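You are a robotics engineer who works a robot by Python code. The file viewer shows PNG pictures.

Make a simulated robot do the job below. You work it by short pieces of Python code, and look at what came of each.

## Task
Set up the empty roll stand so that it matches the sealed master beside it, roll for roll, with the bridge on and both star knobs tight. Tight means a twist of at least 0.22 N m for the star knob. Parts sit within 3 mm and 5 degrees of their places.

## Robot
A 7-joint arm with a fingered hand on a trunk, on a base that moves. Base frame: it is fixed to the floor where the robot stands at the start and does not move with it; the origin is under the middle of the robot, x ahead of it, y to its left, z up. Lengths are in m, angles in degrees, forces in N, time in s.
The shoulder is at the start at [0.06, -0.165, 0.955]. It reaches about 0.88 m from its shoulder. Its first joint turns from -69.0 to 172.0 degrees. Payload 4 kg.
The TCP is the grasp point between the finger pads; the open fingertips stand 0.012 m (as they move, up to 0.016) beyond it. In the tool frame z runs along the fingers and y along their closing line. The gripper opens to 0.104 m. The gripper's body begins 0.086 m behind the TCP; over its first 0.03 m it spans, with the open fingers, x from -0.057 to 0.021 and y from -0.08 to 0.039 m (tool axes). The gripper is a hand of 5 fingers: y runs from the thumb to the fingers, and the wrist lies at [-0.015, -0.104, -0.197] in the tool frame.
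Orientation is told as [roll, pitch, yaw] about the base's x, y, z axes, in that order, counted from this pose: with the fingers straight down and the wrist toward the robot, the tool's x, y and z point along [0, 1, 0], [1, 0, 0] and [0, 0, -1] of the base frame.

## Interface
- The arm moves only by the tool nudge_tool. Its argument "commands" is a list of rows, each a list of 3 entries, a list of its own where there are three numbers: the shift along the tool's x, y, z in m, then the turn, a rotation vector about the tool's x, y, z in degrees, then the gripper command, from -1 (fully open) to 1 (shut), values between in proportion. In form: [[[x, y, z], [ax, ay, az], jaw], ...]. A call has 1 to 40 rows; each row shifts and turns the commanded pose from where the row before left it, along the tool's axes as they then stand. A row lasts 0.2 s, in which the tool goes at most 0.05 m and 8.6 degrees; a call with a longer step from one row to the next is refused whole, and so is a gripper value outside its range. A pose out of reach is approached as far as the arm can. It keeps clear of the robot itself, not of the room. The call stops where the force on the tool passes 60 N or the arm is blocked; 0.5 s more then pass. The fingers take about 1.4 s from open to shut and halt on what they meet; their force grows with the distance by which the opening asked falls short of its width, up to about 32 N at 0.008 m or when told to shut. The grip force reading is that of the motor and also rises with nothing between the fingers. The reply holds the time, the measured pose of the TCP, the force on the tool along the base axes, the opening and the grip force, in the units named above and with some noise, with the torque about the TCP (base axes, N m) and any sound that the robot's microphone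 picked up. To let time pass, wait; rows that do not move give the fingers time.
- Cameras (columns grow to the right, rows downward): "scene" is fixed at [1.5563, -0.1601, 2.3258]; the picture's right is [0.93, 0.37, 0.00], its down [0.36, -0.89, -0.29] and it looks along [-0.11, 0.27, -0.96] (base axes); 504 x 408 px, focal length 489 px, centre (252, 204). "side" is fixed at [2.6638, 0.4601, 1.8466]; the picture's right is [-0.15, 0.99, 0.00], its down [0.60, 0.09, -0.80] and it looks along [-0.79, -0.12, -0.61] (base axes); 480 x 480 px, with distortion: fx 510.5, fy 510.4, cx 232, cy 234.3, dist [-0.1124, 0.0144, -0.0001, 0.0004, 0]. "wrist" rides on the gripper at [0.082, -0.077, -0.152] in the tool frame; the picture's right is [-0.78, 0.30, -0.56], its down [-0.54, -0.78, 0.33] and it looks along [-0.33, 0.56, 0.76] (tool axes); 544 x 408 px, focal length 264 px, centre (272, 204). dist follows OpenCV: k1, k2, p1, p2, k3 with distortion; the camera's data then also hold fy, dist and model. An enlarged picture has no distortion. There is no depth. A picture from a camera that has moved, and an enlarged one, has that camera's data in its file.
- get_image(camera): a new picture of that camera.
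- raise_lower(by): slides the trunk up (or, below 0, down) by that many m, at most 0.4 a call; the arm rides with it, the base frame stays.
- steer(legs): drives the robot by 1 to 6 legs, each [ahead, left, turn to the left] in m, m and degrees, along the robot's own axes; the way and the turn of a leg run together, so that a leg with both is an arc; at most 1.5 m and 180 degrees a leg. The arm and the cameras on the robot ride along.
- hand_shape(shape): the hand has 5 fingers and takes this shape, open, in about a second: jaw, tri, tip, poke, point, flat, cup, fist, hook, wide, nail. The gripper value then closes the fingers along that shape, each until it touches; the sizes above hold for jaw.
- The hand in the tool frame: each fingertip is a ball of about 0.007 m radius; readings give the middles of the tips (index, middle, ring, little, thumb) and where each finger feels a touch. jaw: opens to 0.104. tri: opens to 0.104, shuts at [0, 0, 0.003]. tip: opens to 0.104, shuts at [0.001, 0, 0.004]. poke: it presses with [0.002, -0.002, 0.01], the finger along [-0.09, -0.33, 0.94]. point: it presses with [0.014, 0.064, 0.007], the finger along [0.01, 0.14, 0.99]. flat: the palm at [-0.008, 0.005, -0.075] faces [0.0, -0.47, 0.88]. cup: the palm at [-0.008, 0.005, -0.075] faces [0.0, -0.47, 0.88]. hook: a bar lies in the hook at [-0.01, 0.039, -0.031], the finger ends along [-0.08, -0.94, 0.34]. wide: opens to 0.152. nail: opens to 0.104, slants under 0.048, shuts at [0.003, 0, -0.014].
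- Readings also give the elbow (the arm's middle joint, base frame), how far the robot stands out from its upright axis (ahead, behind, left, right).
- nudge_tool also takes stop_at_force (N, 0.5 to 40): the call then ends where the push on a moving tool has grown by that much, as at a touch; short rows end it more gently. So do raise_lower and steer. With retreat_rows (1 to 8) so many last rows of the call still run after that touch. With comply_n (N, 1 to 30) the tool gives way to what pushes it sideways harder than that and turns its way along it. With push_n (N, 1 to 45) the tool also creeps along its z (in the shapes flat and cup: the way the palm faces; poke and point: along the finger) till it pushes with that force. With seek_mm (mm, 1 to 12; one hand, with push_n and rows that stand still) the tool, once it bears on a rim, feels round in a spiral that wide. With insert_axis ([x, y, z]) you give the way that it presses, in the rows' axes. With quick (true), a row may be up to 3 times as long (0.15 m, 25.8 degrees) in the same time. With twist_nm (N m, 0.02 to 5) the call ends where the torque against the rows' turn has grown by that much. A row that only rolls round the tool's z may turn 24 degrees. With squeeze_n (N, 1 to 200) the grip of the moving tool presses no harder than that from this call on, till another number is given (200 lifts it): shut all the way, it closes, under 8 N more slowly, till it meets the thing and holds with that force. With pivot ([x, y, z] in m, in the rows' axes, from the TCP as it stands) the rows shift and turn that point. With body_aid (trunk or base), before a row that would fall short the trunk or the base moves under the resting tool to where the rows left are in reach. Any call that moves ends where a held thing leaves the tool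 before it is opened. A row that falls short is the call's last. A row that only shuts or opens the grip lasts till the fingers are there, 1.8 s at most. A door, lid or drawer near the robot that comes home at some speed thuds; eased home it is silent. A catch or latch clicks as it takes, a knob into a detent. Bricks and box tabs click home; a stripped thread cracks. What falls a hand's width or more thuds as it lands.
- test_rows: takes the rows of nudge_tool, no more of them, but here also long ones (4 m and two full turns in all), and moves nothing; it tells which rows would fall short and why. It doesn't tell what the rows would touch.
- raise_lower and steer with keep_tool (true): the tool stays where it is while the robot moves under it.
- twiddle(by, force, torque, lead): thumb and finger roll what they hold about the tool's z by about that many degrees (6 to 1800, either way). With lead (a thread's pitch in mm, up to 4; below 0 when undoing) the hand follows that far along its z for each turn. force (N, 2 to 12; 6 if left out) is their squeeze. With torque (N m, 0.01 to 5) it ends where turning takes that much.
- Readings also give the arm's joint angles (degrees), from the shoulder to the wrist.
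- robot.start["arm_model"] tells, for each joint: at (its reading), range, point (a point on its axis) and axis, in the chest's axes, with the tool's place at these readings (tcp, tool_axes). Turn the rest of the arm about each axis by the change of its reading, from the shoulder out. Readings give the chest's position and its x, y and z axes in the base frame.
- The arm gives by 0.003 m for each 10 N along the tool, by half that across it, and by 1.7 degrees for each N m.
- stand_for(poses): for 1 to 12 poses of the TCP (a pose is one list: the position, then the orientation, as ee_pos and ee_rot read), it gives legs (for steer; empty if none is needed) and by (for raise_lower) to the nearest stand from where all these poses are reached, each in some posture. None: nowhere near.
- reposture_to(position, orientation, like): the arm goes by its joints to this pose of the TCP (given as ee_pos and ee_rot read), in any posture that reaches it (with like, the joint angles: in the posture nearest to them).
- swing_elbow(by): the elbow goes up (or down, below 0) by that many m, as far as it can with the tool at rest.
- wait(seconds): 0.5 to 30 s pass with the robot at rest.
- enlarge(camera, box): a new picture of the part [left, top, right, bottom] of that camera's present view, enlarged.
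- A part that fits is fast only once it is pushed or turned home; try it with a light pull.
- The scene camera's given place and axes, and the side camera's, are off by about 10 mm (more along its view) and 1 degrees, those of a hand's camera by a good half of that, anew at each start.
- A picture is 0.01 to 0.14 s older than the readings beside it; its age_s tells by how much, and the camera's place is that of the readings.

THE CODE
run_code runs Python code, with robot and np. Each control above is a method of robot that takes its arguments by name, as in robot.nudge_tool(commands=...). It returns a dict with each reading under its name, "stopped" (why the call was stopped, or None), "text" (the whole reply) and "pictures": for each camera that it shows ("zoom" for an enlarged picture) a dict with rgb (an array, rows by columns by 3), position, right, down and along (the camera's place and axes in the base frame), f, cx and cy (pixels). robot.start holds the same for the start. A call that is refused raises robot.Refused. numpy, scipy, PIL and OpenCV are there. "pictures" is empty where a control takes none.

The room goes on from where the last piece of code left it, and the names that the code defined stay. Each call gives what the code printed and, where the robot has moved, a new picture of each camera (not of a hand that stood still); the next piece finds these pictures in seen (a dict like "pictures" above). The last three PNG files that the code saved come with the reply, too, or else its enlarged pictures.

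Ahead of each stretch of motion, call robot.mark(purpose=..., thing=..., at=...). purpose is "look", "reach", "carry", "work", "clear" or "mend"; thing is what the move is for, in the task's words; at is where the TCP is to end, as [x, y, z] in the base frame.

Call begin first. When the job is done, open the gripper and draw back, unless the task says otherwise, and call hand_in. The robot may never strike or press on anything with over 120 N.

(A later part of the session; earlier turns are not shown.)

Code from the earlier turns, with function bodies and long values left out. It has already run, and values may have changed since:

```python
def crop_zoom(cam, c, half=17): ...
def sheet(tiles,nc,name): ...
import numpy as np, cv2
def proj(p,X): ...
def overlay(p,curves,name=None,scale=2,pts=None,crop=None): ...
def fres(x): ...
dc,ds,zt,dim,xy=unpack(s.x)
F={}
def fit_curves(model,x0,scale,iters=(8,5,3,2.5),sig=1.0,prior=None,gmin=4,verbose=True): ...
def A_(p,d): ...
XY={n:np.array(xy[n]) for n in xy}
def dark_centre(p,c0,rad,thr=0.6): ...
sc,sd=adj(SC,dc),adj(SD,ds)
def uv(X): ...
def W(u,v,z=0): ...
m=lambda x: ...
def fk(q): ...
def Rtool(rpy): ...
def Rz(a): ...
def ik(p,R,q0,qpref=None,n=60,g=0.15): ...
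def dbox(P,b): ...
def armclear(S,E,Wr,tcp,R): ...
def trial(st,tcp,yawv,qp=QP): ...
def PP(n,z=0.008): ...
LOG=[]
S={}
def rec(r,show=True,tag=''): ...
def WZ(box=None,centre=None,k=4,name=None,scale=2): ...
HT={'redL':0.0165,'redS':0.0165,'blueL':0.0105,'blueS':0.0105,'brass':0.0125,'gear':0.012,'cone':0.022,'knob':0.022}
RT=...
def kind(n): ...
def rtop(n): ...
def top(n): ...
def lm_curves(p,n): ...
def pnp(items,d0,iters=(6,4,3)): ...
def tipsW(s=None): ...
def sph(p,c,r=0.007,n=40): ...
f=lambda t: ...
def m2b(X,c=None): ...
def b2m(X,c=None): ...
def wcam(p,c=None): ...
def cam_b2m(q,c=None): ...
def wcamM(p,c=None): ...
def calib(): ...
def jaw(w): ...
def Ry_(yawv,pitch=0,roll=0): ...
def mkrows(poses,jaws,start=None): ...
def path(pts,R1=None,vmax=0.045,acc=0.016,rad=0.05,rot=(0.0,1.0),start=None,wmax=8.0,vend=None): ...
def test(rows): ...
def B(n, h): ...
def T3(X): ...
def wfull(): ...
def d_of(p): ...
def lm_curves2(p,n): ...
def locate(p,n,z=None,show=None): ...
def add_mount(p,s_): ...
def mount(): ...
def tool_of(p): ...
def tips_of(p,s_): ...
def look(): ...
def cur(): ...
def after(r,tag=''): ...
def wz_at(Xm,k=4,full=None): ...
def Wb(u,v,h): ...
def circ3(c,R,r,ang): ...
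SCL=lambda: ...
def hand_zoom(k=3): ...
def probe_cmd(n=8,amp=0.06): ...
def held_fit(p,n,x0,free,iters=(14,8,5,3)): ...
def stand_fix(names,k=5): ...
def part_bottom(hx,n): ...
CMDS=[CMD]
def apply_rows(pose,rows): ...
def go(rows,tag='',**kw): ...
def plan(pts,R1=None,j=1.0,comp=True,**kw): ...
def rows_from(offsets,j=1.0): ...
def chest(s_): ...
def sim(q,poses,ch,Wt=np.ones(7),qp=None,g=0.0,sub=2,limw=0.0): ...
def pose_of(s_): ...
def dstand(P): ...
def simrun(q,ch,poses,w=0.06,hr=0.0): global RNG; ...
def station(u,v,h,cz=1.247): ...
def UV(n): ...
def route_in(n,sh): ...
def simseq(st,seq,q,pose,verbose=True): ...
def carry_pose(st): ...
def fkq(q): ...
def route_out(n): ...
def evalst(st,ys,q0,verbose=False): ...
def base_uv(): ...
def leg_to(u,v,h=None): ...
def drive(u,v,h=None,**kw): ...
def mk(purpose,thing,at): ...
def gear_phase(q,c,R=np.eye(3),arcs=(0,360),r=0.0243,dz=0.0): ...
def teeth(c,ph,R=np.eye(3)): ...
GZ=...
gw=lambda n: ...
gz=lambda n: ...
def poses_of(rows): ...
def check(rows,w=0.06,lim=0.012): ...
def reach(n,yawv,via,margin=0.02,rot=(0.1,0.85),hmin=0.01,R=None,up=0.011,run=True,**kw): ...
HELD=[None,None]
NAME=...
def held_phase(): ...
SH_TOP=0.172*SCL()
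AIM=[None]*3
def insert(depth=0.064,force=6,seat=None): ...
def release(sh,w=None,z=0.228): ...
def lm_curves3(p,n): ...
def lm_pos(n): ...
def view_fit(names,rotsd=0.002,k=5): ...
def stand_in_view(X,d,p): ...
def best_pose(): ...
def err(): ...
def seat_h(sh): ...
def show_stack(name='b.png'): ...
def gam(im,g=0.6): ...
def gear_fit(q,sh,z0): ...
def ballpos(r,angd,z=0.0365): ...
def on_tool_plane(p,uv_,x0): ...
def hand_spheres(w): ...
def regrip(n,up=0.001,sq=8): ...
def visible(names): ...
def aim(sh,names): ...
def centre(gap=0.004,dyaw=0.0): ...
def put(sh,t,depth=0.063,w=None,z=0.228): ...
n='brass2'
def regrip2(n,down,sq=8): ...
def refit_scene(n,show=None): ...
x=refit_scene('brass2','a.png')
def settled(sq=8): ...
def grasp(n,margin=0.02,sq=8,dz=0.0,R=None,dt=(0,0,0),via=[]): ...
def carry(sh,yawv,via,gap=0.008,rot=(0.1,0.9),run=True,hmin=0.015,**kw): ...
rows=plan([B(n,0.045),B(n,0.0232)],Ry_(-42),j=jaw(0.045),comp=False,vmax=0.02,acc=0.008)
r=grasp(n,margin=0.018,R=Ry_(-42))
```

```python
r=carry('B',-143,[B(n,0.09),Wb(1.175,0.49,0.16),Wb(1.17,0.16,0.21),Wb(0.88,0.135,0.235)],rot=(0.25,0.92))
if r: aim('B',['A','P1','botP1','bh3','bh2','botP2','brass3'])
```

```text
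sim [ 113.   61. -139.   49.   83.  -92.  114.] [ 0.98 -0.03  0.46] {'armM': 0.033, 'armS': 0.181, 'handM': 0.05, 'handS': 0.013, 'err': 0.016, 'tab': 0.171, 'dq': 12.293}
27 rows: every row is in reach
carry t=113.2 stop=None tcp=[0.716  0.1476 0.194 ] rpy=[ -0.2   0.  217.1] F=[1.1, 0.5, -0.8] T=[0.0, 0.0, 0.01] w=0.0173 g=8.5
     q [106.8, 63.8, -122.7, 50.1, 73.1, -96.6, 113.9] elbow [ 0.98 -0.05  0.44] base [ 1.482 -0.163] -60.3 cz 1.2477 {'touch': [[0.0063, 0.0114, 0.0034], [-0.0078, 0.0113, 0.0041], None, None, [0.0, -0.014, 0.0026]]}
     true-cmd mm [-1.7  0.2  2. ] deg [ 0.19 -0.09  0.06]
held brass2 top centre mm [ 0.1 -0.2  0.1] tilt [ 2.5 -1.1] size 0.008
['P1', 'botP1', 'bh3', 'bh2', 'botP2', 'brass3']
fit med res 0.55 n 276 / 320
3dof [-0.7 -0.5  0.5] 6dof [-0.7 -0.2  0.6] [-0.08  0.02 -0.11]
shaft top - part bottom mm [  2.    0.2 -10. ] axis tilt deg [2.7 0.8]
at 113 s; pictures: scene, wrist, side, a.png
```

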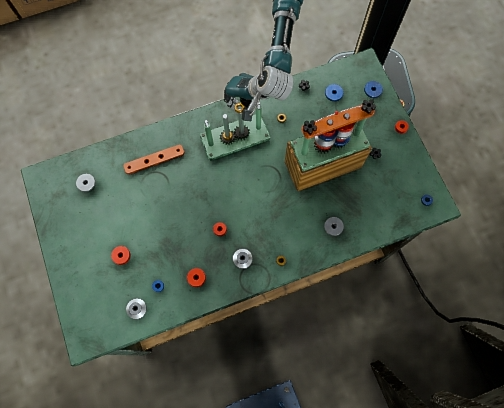

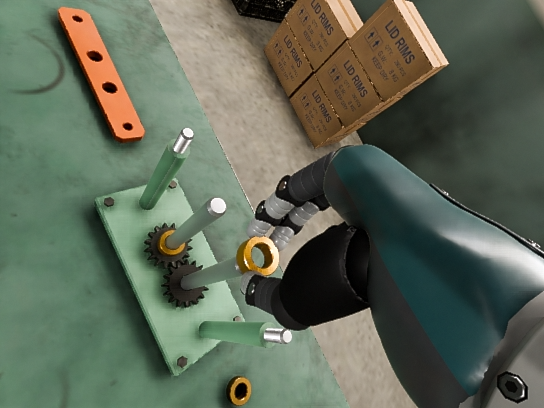

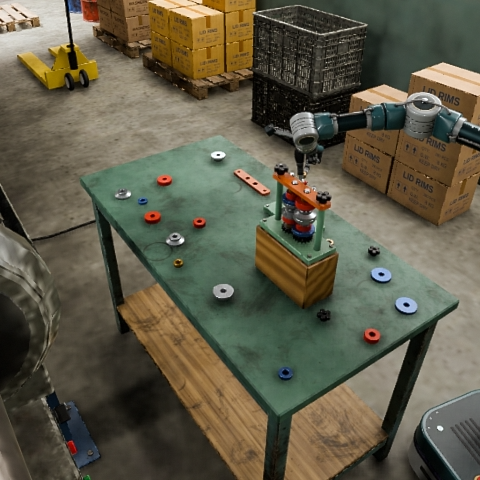

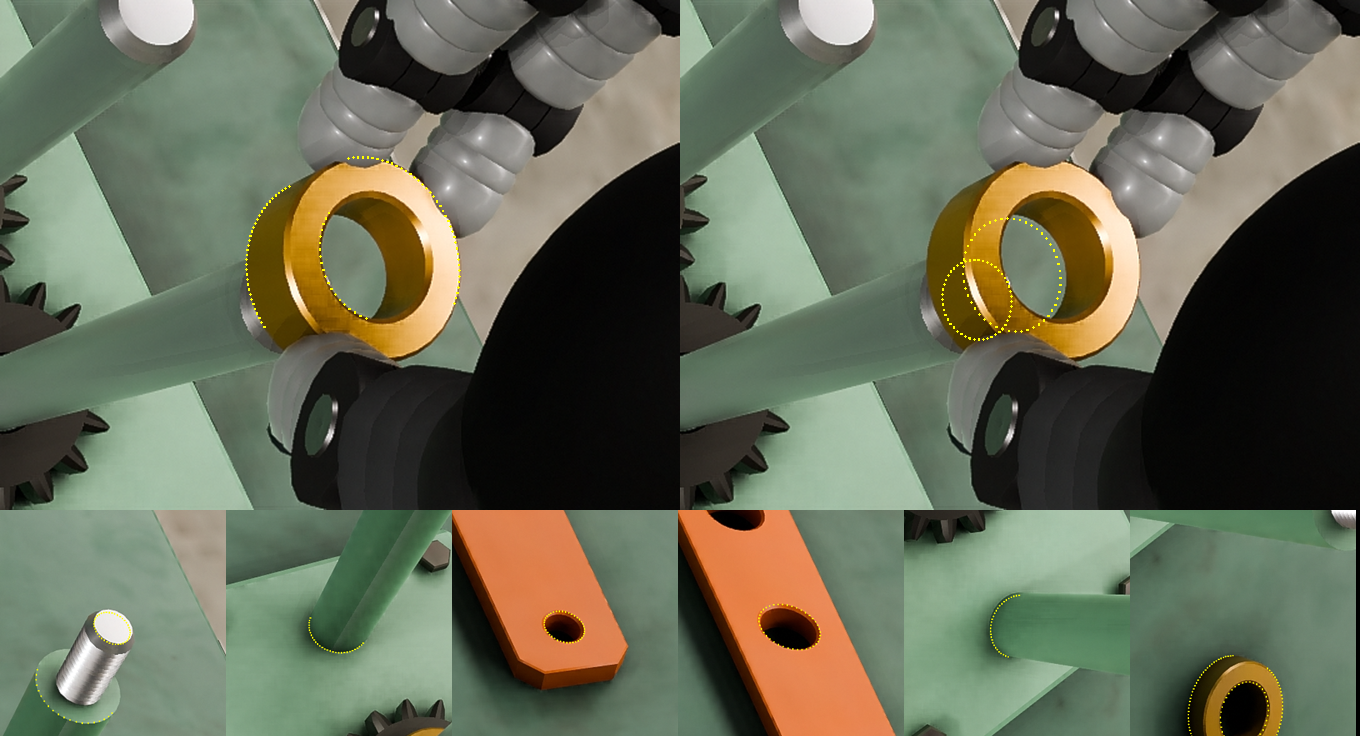

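```python
def insert(depth=0.064,force=6,seat=None):
    d,shaft,hx2=AIM; n=HELD[0]; t,R=cur(); total=t[2]-(shaft[2]-depth); g=-d[2]
    if seat is not None:
        pb,_=part_bottom(hx2,n); total=min(total,pb[2]-(shaft[2]-SH_TOP+seat))
    c=d[:2]+0.35*(err()[0][:2]-[0.0003,0.0004])
    zs=[max(0.001,g*0.35),max(0.002,g*0.7+0.0005),g+0.002,g+0.005,g+0.009]; zs=[z for z in zs if z<total-0.001]
    m=int(np.ceil((total-zs[-1])/0.005)); zs+=list(np.linspace(zs[-1],total,m+1)[1:])
    return go(rows_from([[c[0],c[1],-z] for z in zs]),'insert',stop_at_force=force)
def visible(names):
    q=wcamM(S['full']); o=[]
    for n in names:
        u=proj(q,lm_pos(n))[0]
        if 12<u[0]<262 and 12<u[1]<396 and not(u[0]>218 and 222<u[1]<350) and not (u[0]>235 and 200<u[1]<350): o.append(n)
    return o
put('B','brass')
```

```text
insert t=117.5 stop=None tcp=[0.7193 0.1498 0.109 ] rpy=[ -0.1  -0.  217.1] F=[-2.2, 1.6, 1.1] T=[-0.01, 0.03, -0.02] w=0.0173 g=8.0
     q [93.9, 61.9, -120.1, 47.1, 76.1, -88.2, 118.0] elbow [ 0.98 -0.03  0.4 ] base [ 1.482 -0.163] -60.3 cz 1.2477 {'touch': [[0.0077, 0.0117, 0.0039], [-0.0059, 0.0113, 0.0038], None, None, [-0.0007, -0.0129, 0.0035]]}
     true-cmd mm [-0.2  0.6  2.2] deg [ 0.17 -0.02  0.06]
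release t=120.2 stop=None tcp=[0.7192 0.1521 0.2318] rpy=[ -0.1  -0.  217.1] F=[0.5, -0.5, 0.1] T=[0.02, 0.01, 0.01] w=0.0402 g=0.1
     q [108.5, 63.5, -118.5, 49.6, 69.6, -101.1, 111.6] elbow [ 0.97 -0.05  0.45] base [ 1.482 -0.163] -60.3 cz 1.25 
     true-cmd mm [ 1.1 -1.7  2.4] deg [ 0.15 -0.07  0.11]
at 120 s; pictures: scene, wrist, side, c.png, b.png
```

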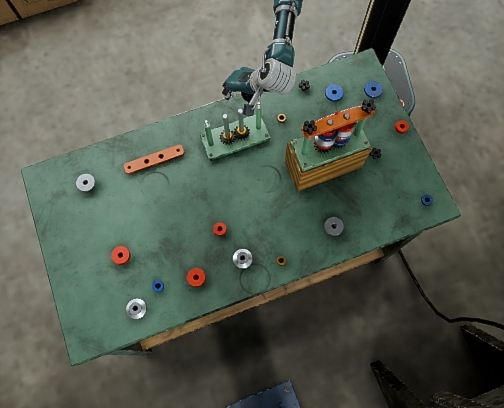

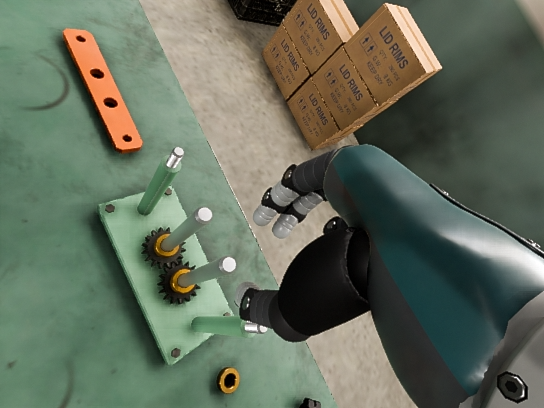

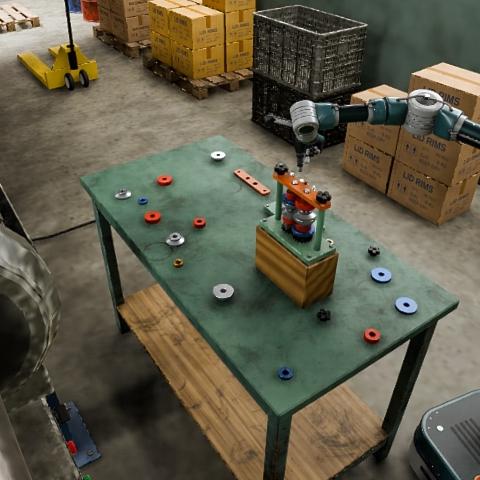

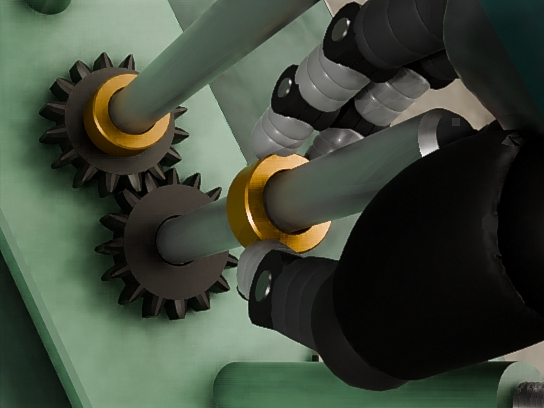

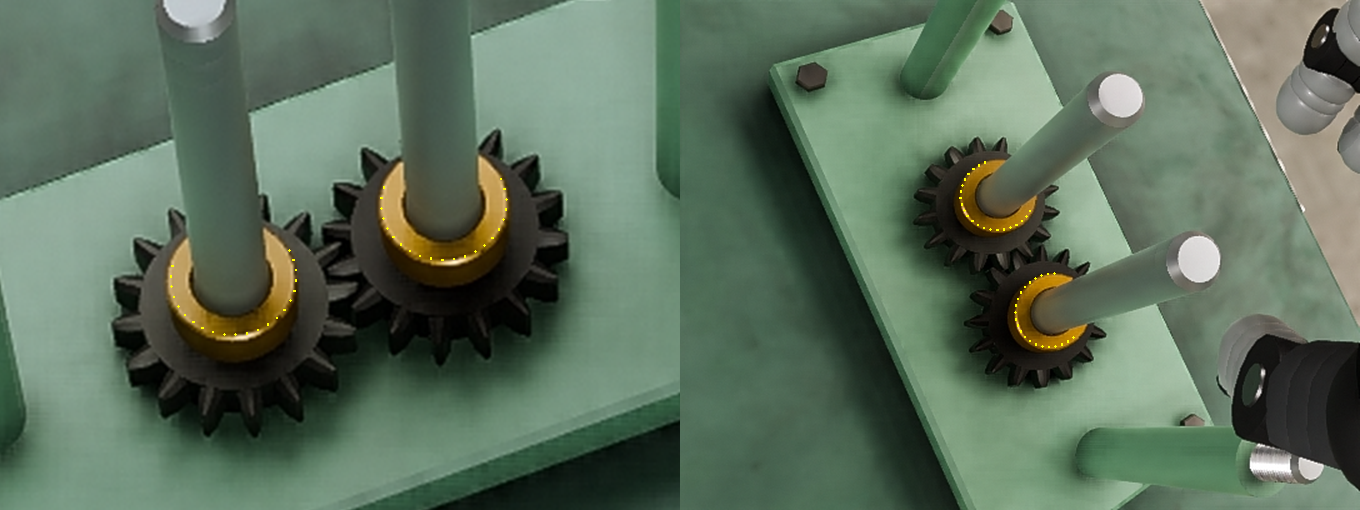

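```python
n='blueS2'
r=reach(n,-30,[Wb(0.88,0.14,0.235),Wb(1.17,0.17,0.21),B(n,0.13)],margin=0.018,rot=(0.15,0.85),hmin=0.02)
if r: grasp(n,margin=0.018,R=Ry_(-30))
```

```text
sim [  85.   11. -125.   40.   77.  -41.   67.] [1.18 0.18 0.36] {'armM': 0.079, 'armS': 0.214, 'handM': 0.046, 'handS': 0.043, 'err': 0.015, 'tab': 0.181, 'dq': 17.975}
25 rows: every row is in reach
reach t=125.7 stop=None tcp=[1.1854 0.5695 0.0241] rpy=[ -0.3   0.3 -29.9] F=[-1.1, 0.5, 0.1] T=[0.0, -0.01, 0.01] w=0.0514 g=0.0
     q [82.6, 13.2, -116.3, 42.5, 69.1, -44.5, 66.9] elbow [1.17 0.17 0.35] base [ 1.482 -0.163] -60.4 cz 1.2502 
     true-cmd mm [-0.3  2.1  0.3] deg [0.21 0.28 0.17]
locate blueS2 diff mm [0.  0.3]
grasp t=128.6 stop=None tcp=[1.1832 0.5737 0.013 ] rpy=[ -0.1  -0.2 -29.8] F=[0.2, -0.2, 0.7] T=[0.02, -0.03, 0.03] w=0.0284 g=6.1
     q [80.9, 12.1, -116.0, 39.7, 68.8, -43.1, 66.2] elbow [1.18 0.17 0.34] base [ 1.482 -0.163] -60.3 cz 1.2502 {'mean force': [0.06, -0.43, 0.31], 'touch': [[0.0073, 0.0134, 0.0044], [-0.0068, 0.0136, 0.0027], None, None, [0.0005, -0.0178, 0.0034]]}
     true-cmd mm [0.5 1.2 0.7] deg [0.   0.35 0.25]
close t=129.5 stop=None tcp=[1.1832 0.5739 0.0134] rpy=[ -0.1  -0.2 -29.8] F=[-0.4, -0.7, -0.4] T=[-0.01, -0.04, -0.01] w=0.0268 g=6.5
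     q [81.0, 12.1, -116.0, 39.7, 68.8, -43.1, 66.2] elbow [1.18 0.17 0.34] base [ 1.482 -0.163] -60.3 cz 1.2502 {'mean force': [-0.12, 0.34, 0.21], 'touch': [[0.0068, 0.0139, 0.0045], [-0.0064, 0.013, 0.0038], None, None, [0.0014, -0.0181, 0.0027]]}
     true-cmd mm [0.6 1.  1.1] deg [-0.05  0.28  0.35]
close t=130.4 stop=None tcp=[1.1832 0.5737 0.0131] rpy=[ -0.1  -0.2 -29.8] F=[-0.6, -0.2, -0.5] T=[-0.01, -0.03, 0.01] w=0.0268 g=7.8
     q [81.0, 12.1, -116.0, 39.7, 68.8, -43.1, 66.2] elbow [1.18 0.17 0.34] base [ 1.482 -0.163] -60.3 cz 1.2502 {'mean force': [0.04, -0.44, 0.6], 'touch': [[0.0069, 0.0134, 0.0043], [-0.0066, 0.0125, 0.0044], None, None, [0.0012, -0.0181, 0.0029]]}
     true-cmd mm [0.5 1.1 0.9] deg [-0.04  0.24  0.3 ]
     tips [[0.0091, 0.0185, 0.0042], [-0.0087, 0.0181, 0.0036], [-0.0244, -0.0057, -0.0649], [-0.0372, -0.0054, -0.0712], [0.0, -0.0241, 0.0031]]
     tcp over table 0.0119 settled True
held blueS2 top centre mm [ 0.7 -1.3  1.7] tilt [0. 0.] size 0.0087
at 130 s; pictures: scene, wrist, side, a.png
```

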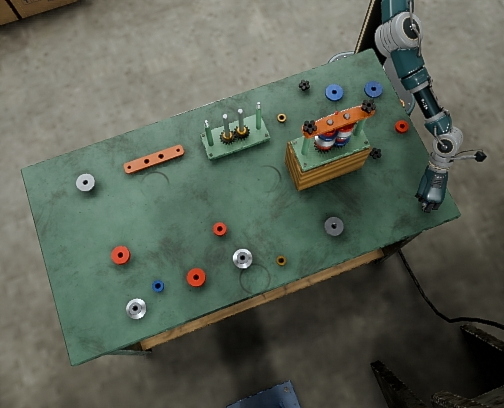

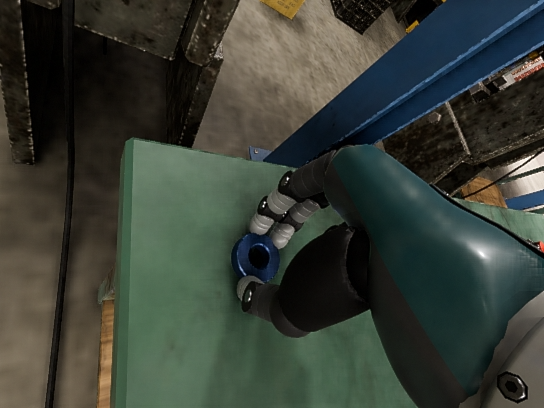

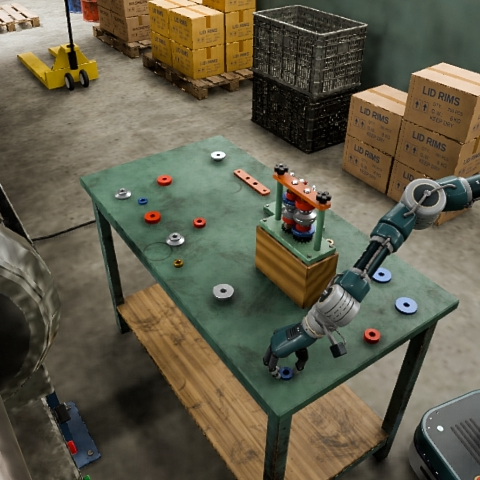

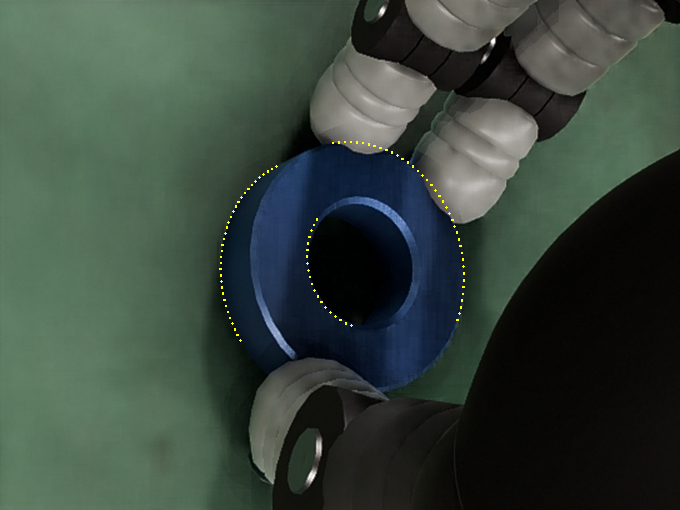

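```python
def lift_check(sh):
    n,hx=HELD; mk('carry',NAME[n],m2b(F[sh])-[0,0,0.06])
    r=go(rows_from([[0,0,0.002],[0,0,0.005],[0,0,0.010],[0,0,0.015]]),'lift')
    if r['stopped']: return False
    hx2,im=held_fit(hand_zoom(4 if gw(n)<0.045 else 3.2),n,hx,[0,1,3,4,5]); im.save('b.png'); print(r['fingertips'])
    return np.linalg.norm(hx2[:2]-hx[:2])<0.0012 and np.degrees(np.linalg.norm(hx2[3:5]))<5 and settled()
print(lift_check('A'))
```

```text
lift t=131.7 stop=None tcp=[1.1831 0.5731 0.0267] rpy=[ -0.2  -0.1 -29.8] F=[0.8, 0.0, -0.7] T=[-0.03, 0.0, -0.01] w=0.0269 g=7.5
     q [83.8, 12.8, -118.6, 42.3, 71.0, -43.8, 67.1] elbow [1.17 0.18 0.36] base [ 1.482 -0.163] -60.3 cz 1.2485 {'touch': [[0.0072, 0.0143, 0.0047], [-0.0073, 0.0134, 0.0041], None, None, [0.0011, -0.0187, 0.0036]]}
     true-cmd mm [0.1 1.5 0.4] deg [0.04 0.29 0.31]
held blueS2 top centre mm [ 0.5 -1.4  1.7] tilt [1.4 2. ] size 0.0184
[[0.0091, 0.0185, 0.0042], [-0.0087, 0.0181, 0.0036], [-0.0244, -0.0057, -0.0649], [-0.0372, -0.0054, -0.0712], [0.0, -0.0241, 0.0031]]
True
at 132 s; pictures: scene, wrist, side, b.png
```

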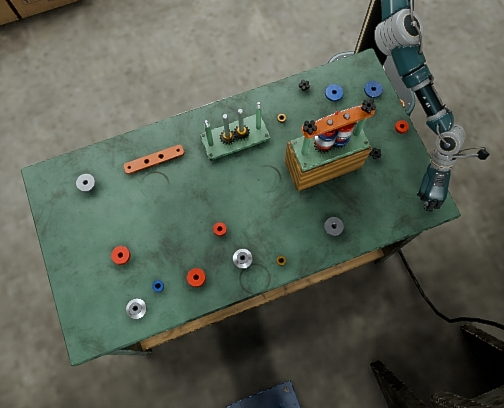

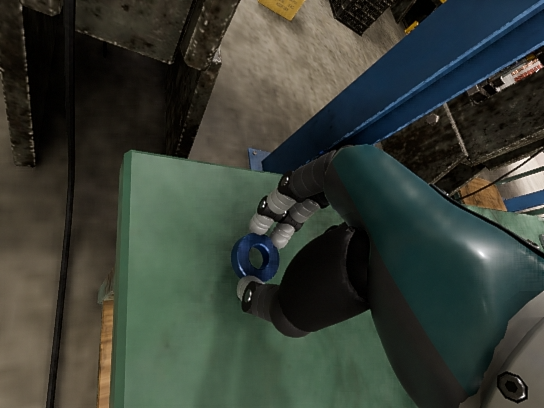

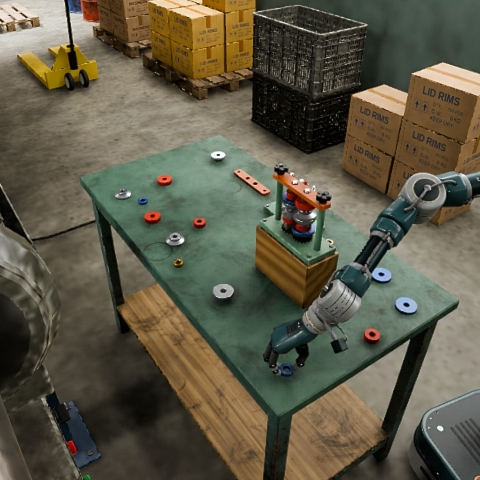

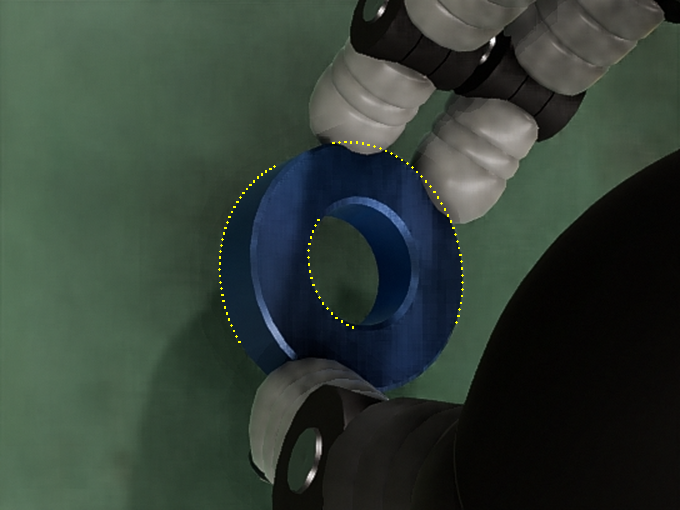

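```python
def carry(sh,yawv,via,gap=0.008,rot=(0.1,0.9),run=True,hmin=0.015,lifted=False,**kw):
    n,hx=HELD; R=Ry_(yawv); bot=hx[:3]+[0,0,HT[kind(n)]*SCL()]
    extra=max(0,0.011-bot[2])
    hov=m2b(F[sh])+[0,0,gap+extra]-R@bot
    mk('carry',NAME[n],m2b(F[sh])-[0,0,0.06])
    c,Rc=CMDS[0]; lift=[] if lifted else rows_from([[0,0,0.002],[0,0,0.006]])
    st=(c+[0,0,0 if lifted else 0.006],Rc); ps=path(via+[hov+[0,0,0.028],hov],R,start=st,rad=0.1,rot=rot,**kw)
    rows=lift+mkrows(ps,[1.0]*len(ps),start=st)
    ok,res=check(rows,gw(n))
    if run and ok and res['handM']>hmin:
        r=go(rows,'carry'); return None if r['stopped'] else r
    print('NOT RUN')
r=carry('A',-128,[B(n,0.13),Wb(1.17,0.16,0.21),Wb(0.88,0.135,0.235)],rot=(0.2,0.92),lifted=True)
if r: aim('A',['P1','botP1','bh3','bh2','bh1','bh0','botP2'])
```

```text
sim [ 110.   61. -137.   42.   82.  -80.   96.] [ 0.98 -0.03  0.45] {'armM': 0.091, 'armS': 0.175, 'handM': 0.054, 'handS': 0.015, 'err': 0.005, 'tab': 0.195, 'dq': 13.386}
25 rows: every row is in reach
carry t=137.7 stop=None tcp=[0.6697 0.1478 0.1931] rpy=[  -0.1   -0.1 -127.9] F=[-1.2, 0.1, -0.7] T=[-0.02, 0.02, -0.01] w=0.028 g=8.0
     q [105.1, 63.9, -122.6, 43.5, 71.0, -84.6, 96.4] elbow [ 0.97 -0.05  0.44] base [ 1.482 -0.163] -60.3 cz 1.249 {'touch': [[0.0085, 0.0139, 0.0043], [-0.0071, 0.012, 0.0029], None, None, [0.0015, -0.0179, 0.0031]]}
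     true-cmd mm [0.1 0.1 2. ] deg [0.05 0.13 0.03]
held blueS2 top centre mm [ 1.  -1.5  1.7] tilt [0.5 0.5] size 0.0135
['P1', 'botP1', 'bh3', 'bh2', 'bh1', 'bh0', 'botP2']
fit med res 0.35 n 239 / 280
3dof [-1.6 -1.5  2.2] 6dof [-1.2 -2.2  1.8] [ 0.08  0.08 -0.11]
shaft top - part bottom mm [  0.2   1.2 -11.1] axis tilt deg [ 0.4 -0.3]
at 138 s; pictures: scene, wrist, side, a.png
```

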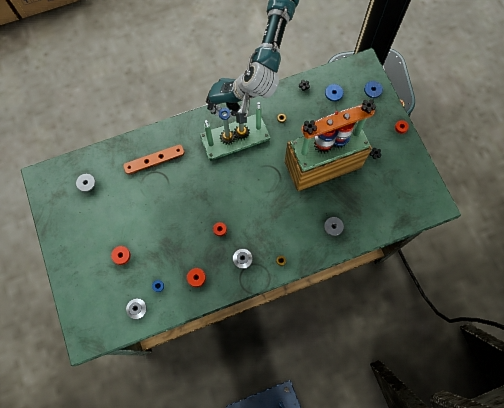

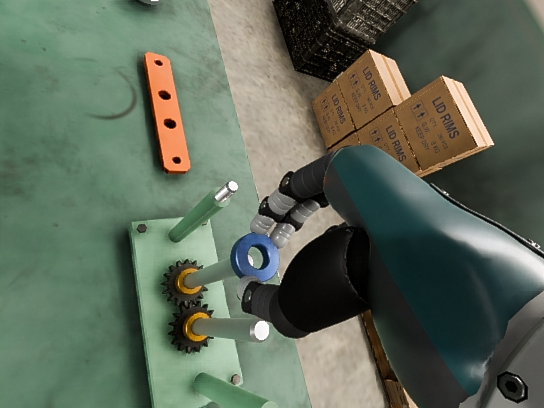

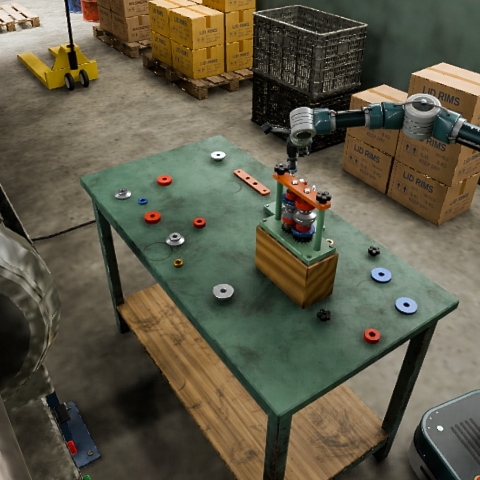

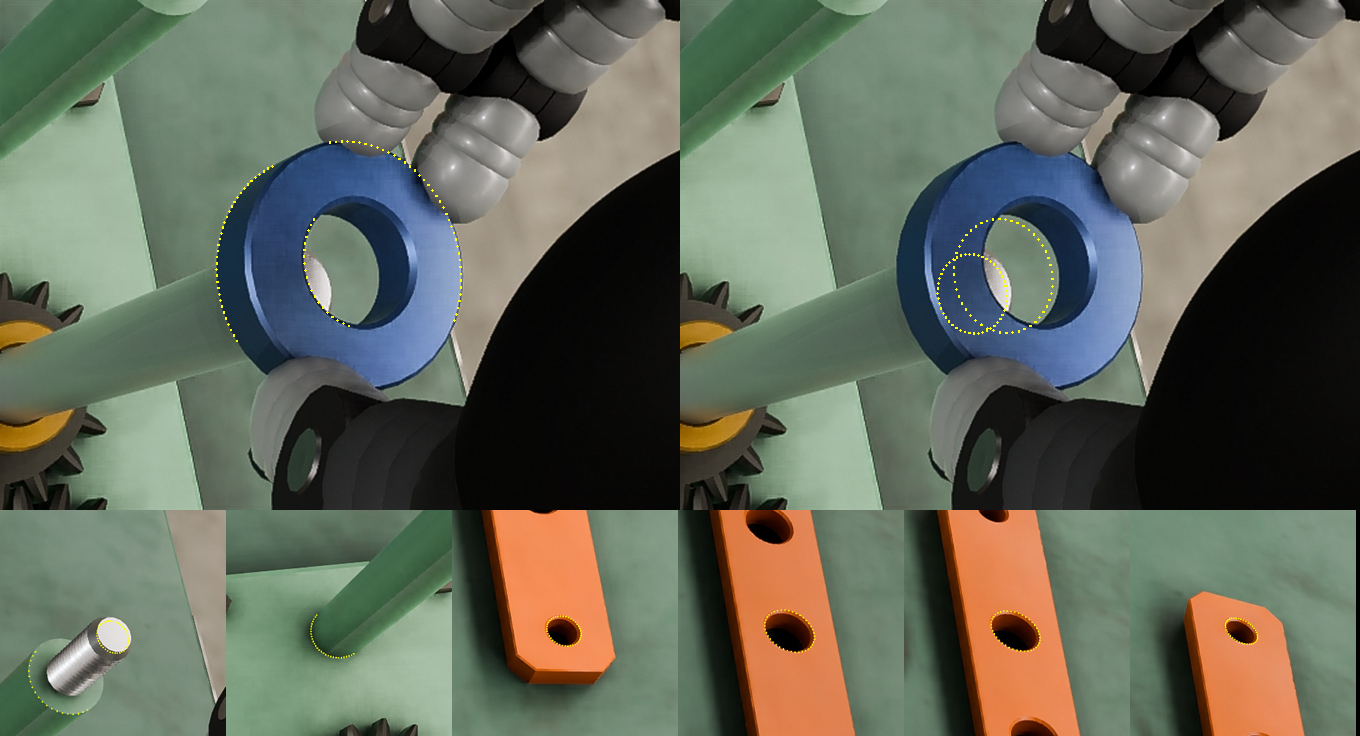

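```python
ok=put('A','blueS')
if ok:
    n='blueL1'
    for y in(-60,-75): reach(n,y,[Wb(0.88,0.14,0.235),B(n,0.17)],margin=0.018,rot=(0.25,0.85),run=False)
```

```text
insert t=142.8 stop=None tcp=[0.6682 0.1476 0.1055] rpy=[  -0.1   -0.1 -128. ] F=[0.4, 1.7, -0.3] T=[0.02, 0.02, 0.01] w=0.0262 g=7.9
     q [91.1, 61.8, -119.5, 39.2, 74.5, -75.9, 100.0] elbow [ 0.98 -0.03  0.4 ] base [ 1.482 -0.163] -60.3 cz 1.2489 {'touch': [[0.0074, 0.0143, 0.0037], [-0.0077, 0.0134, 0.0042], None, None, [0.0, -0.0188, 0.0039]]}
     true-cmd mm [-1.1 -1.3  0.5] deg [0.1  0.16 0.01]
release t=146.0 stop=None tcp=[0.6692 0.1487 0.2306] rpy=[  -0.1   -0.2 -128. ] F=[0.5, -0.1, 1.0] T=[-0.02, 0.03, 0.01] w=0.0458 g=0.1
     q [104.8, 65.0, -114.0, 44.1, 64.6, -89.4, 94.2] elbow [ 0.97 -0.05  0.45] base [ 1.482 -0.163] -60.3 cz 1.2566 
     true-cmd mm [ 0.1 -1.4  0.1] deg [0.07 0.21 0.01]
sim [  93.   46. -140.  135.   35.  -89.  153.] [1.01 0.05 0.41] {'armM': 0.1, 'armS': 0.209, 'handM': 0.052, 'handS': 0.045, 'err': 0.03, 'tab': 0.181, 'dq': 12.455}
19 rows: would fall short: row 14 (row 14: joint 4 at its end (1 is at the shoulder); short by 0.022 m and 3.0 degrees; another posture of the arm reaches the last pose; with body_aid the robot looks for a place from which the rows are in reach)
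NOT RUN
sim [  94.   41. -138.  132.   47.  -92.  165.] [1.03 0.08 0.41] {'armM': 0.1, 'armS': 0.209, 'handM': 0.049, 'handS': 0.045, 'err': 0.013, 'tab': 0.181, 'dq': 23.094}
18 rows: every row is in reach
NOT RUN
at 146 s; pictures: scene, wrist, side, c.png, b.png
```

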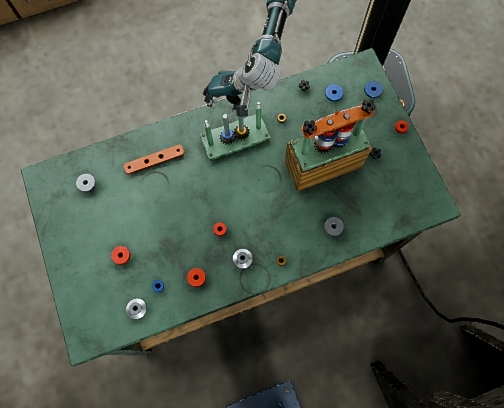

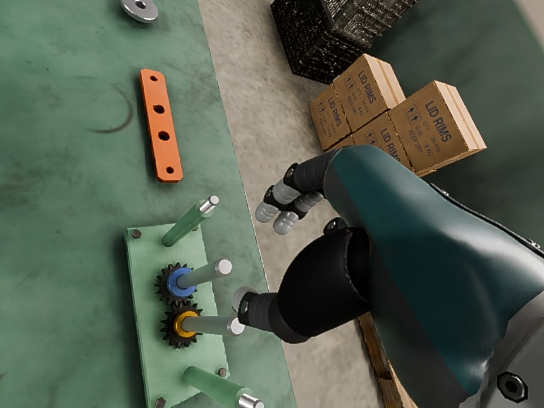

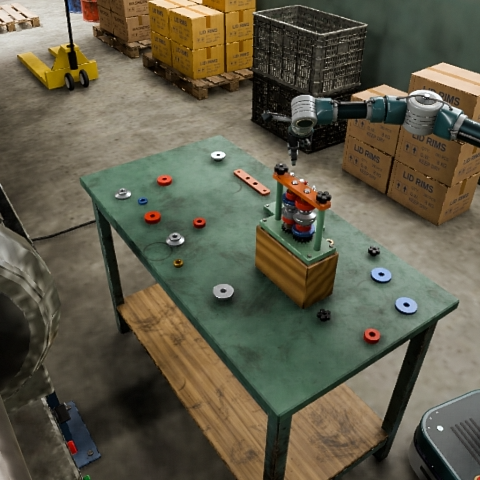

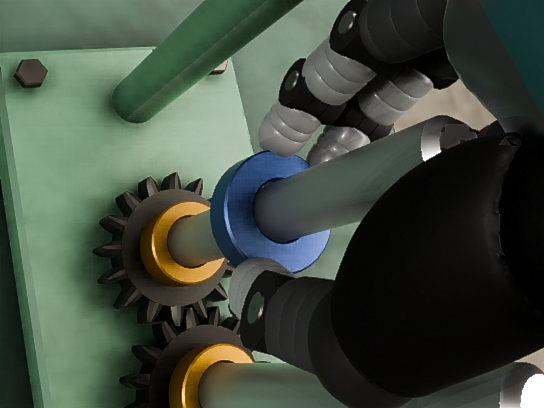

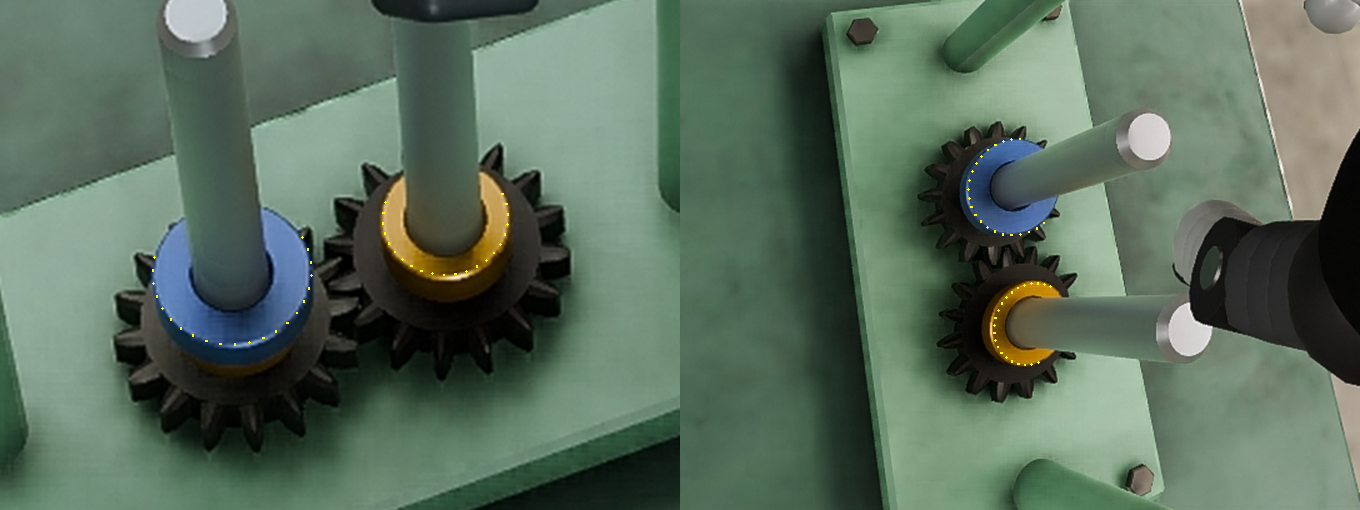

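```python
GZ.update(blueS=0.0112,blueL=0.0112)
r=reach(n,-74,[Wb(0.88,0.14,0.235),Wb(1.15,0.165,0.13),B(n,0.07)],margin=0.018,rot=(0.25,0.85))
if r: grasp(n,margin=0.018,R=Ry_(-74))
```

```text
sim [  94.   41. -138.  132.   47.  -91.  164.] [1.03 0.08 0.41] {'armM': 0.1, 'armS': 0.209, 'handM': 0.038, 'handS': 0.045, 'err': 0.002, 'tab': 0.18, 'dq': 21.075}
17 rows: every row is in reach
reach t=150.6 stop=None tcp=[1.1951 0.1526 0.0236] rpy=[ -0.3  -0.  -74. ] F=[-0.2, -0.5, -0.7] T=[-0.02, -0.01, 0.0] w=0.078 g=0.1
     q [81.2, 48.3, -123.2, 131.5, 41.3, -99.8, 155.7] elbow [1.01 0.04 0.37] base [ 1.482 -0.163] -60.3 cz 1.2606 
     true-cmd mm [0.7 0.7 0.5] deg [0.19 0.21 0.03]
locate blueL1 diff mm [2.4 0.3]
grasp t=153.4 stop=None tcp=[1.194  0.1524 0.0116] rpy=[ -0.1  -0.2 -73.9] F=[-1.0, 0.4, 0.5] T=[0.04, 0.01, 0.06] w=0.0517 g=7.4
     q [79.6, 47.7, -123.7, 130.1, 39.5, -99.0, 156.2] elbow [1.01 0.04 0.36] base [ 1.482 -0.163] -60.3 cz 1.2606 {'mean force': [-0.15, 0.04, 0.12], 'touch': [[0.0082, 0.0267, 0.0038], [-0.0071, 0.027, 0.0036], None, None, [0.0016, -0.031, 0.0024]]}
     true-cmd mm [-0.1  0.7  0.4] deg [0.   0.31 0.1 ]
     tips [[0.0092, 0.0309, 0.0043], [-0.0086, 0.031, 0.0039], [-0.0236, -0.0074, -0.0597], [-0.0366, -0.0085, -0.0657], [-0.0005, -0.0354, 0.0029]]
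     tcp over table 0.0108 settled True
held blueL1 top centre mm [0.8 0.7 0.7] tilt [0. 0.] size -0.0579
at 153 s; pictures: scene, wrist, side, a.png
```

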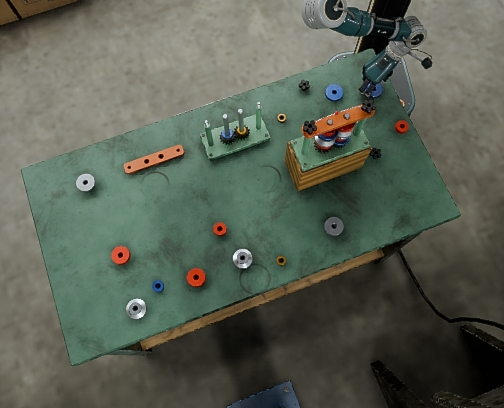

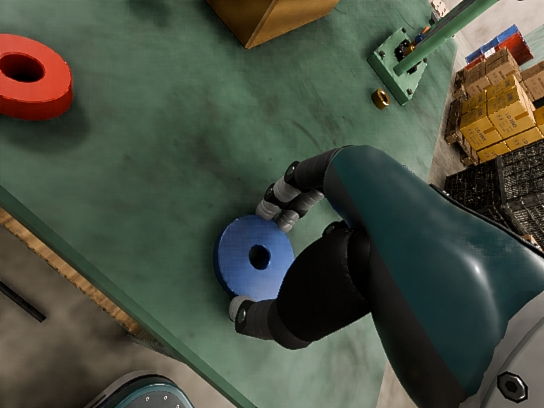

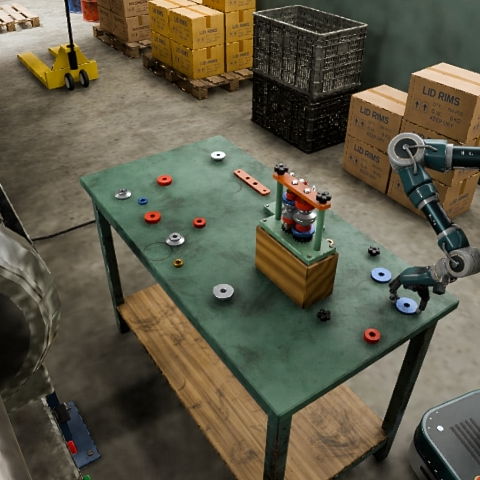

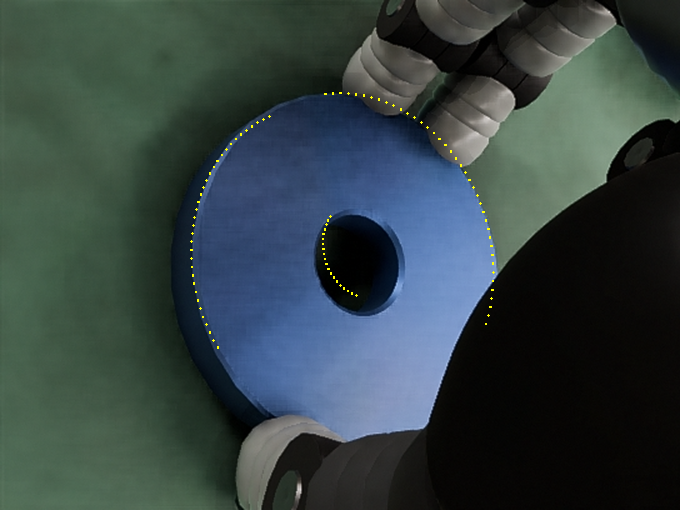

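```python
def tip_centre():
    f=np.array(S['fingertips']); a=0.5*(f[0]+f[1]); th=f[4]+[0,0.001,0]; hw=0.5*abs(f[0][0]-f[1][0])
    y=(a[1]**2+hw**2-th[1]**2)/(2*(a[1]-th[1])); return np.array([0.5*(a[0]+th[0]),y])
def held_first(n,z0):
    p=hand_zoom(4 if gw(n)<0.045 else 3.2); c=tip_centre(); best=None
    hx,im=held_fit(p,n,[c[0],c[1],z0,0,0,0],[0,1],iters=(9,6,4))
    hx,im=held_fit(p,n,hx,[0,1,5],iters=(4,3)); print('     tip centre',(c*1000).round(1)); HELD[:]=[n,hx]; im.save('a.png'); return hx
_hf=held_fit
def held_fit(p,n,x0,free,iters=(7,5,3)): return _hf(p,n,x0,free,iters)
held_first(n,0.001); print(lift_check('B'))
```

```text
held blueL1 top centre mm [ 1.  -1.6  1. ] tilt [0. 0.] size 0.0
held blueL1 top centre mm [ 0.8 -1.7  1. ] tilt [0. 0.] size 0.0123
     tip centre [-0.1 -1.1]
lift t=154.9 stop=None tcp=[1.1933 0.1534 0.0287] rpy=[  0.   -0.3 -74. ] F=[-0.3, -0.5, -2.3] T=[0.0, 0.03, -0.04] w=0.0516 g=7.8
     q [81.1, 48.8, -122.4, 132.0, 41.2, -100.5, 155.3] elbow [1.01 0.04 0.37] base [ 1.482 -0.163] -60.3 cz 1.2606 {'touch': [[0.0081, 0.026, 0.0037], [-0.0068, 0.0252, 0.004], None, None, [0.0015, -0.0307, 0.0034]]}
     true-cmd mm [-0.5 -0.1  2.1] deg [-0.07  0.29  0.09]
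held blueL1 top centre mm [ 0.8 -2.   1. ] tilt [0.4 1.7] size 0.0165
[[0.0092, 0.0309, 0.0043], [-0.0086, 0.031, 0.0039], [-0.0247, -0.0046, -0.0661], [-0.0375, -0.0045, -0.0706], [-0.0001, -0.0377, 0.0025]]
True
at 155 s; pictures: scene, wrist, side, a.png, b.png
```

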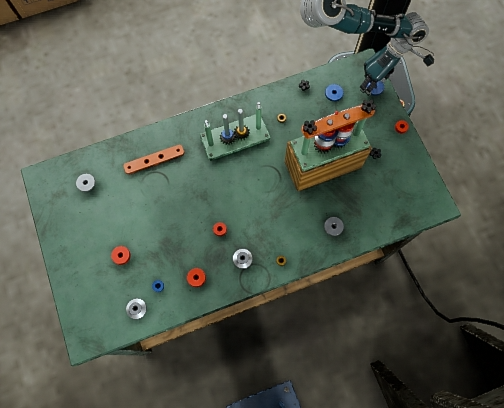

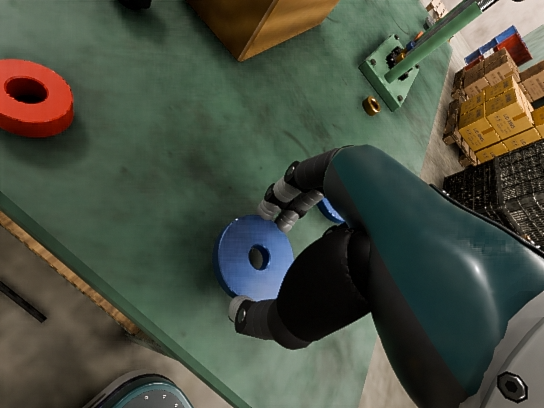

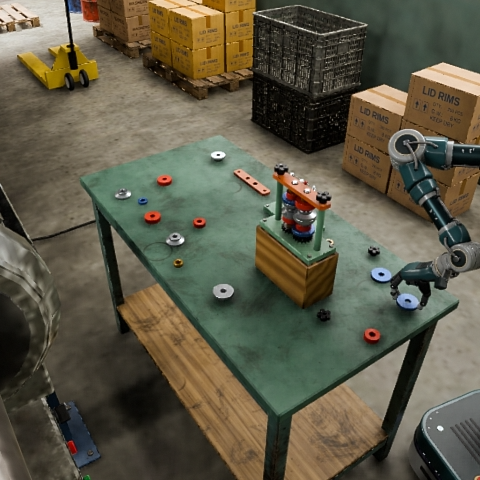

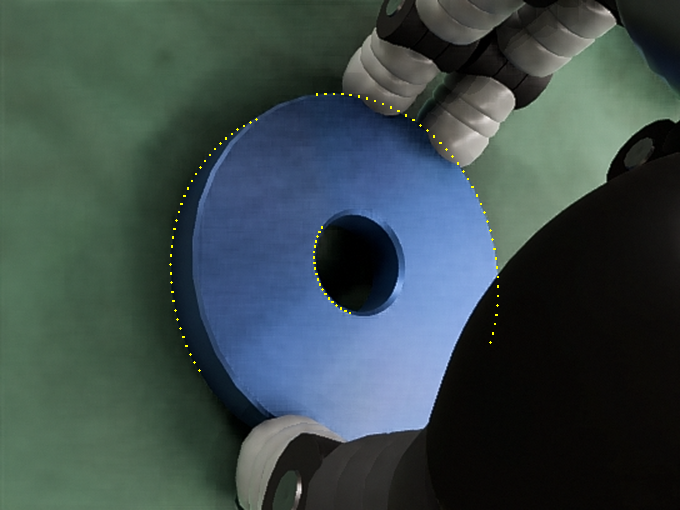

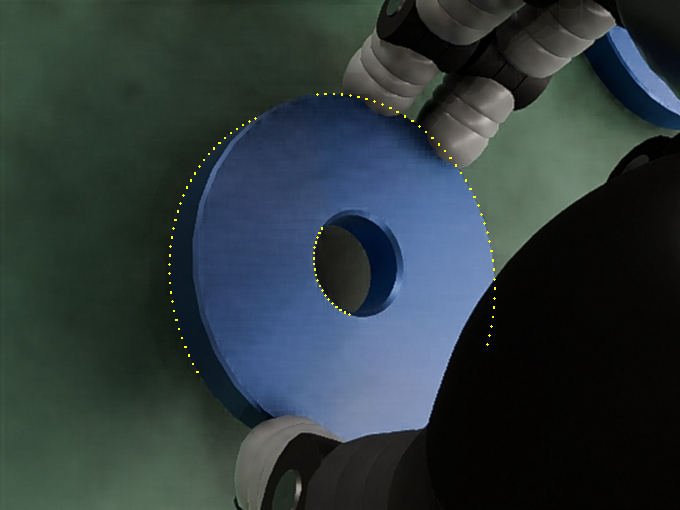

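```python
r=carry('B',-146,[B(n,0.08),Wb(1.13,0.15,0.15),Wb(0.88,0.13,0.235)],rot=(0.2,0.92),lifted=True)
if r: aim('B',['A','P1','botP1','bh3','bh2','botP2','brass3'])
```

```text
sim [ 109.   59. -137.   46.   85.  -91.  116.] [ 0.98 -0.03  0.46] {'armM': 0.059, 'armS': 0.18, 'handM': 0.051, 'handS': 0.023, 'err': 0.009, 'tab': 0.194, 'dq': 14.196}
17 rows: every row is in reach
carry t=159.3 stop=None tcp=[0.7185 0.1492 0.1928] rpy=[ -0.2   0.1 214.2] F=[0.0, -0.7, -1.8] T=[-0.01, 0.01, 0.02] w=0.0516 g=8.4
     q [99.0, 64.0, -110.1, 48.2, 67.6, -100.1, 114.9] elbow [ 0.97 -0.04  0.43] base [ 1.482 -0.163] -60.3 cz 1.2535 {'touch': [[0.0077, 0.0256, 0.0039], [-0.0057, 0.0255, 0.0042], None, None, [0.0006, -0.0312, 0.0037]]}
     true-cmd mm [ 1.8 -0.1  1. ] deg [ 0.19 -0.14  0.18]
held blueL1 top centre mm [ 1.7 -2.3  1. ] tilt [0.1 1. ] size 0.0091
['A', 'P1', 'botP1', 'bh3', 'bh2', 'botP2', 'brass3']
fit med res 0.53 n 326 / 384
3dof [-2.4  0.4 -1.3] 6dof [-1.1  0.3 -1.5] [ 0.04  0.25 -0.06]
shaft top - part bottom mm [-0.8  1.1 -8.2] axis tilt deg [-0.  -0.8]
at 159 s; pictures: scene, wrist, side, a.png
```

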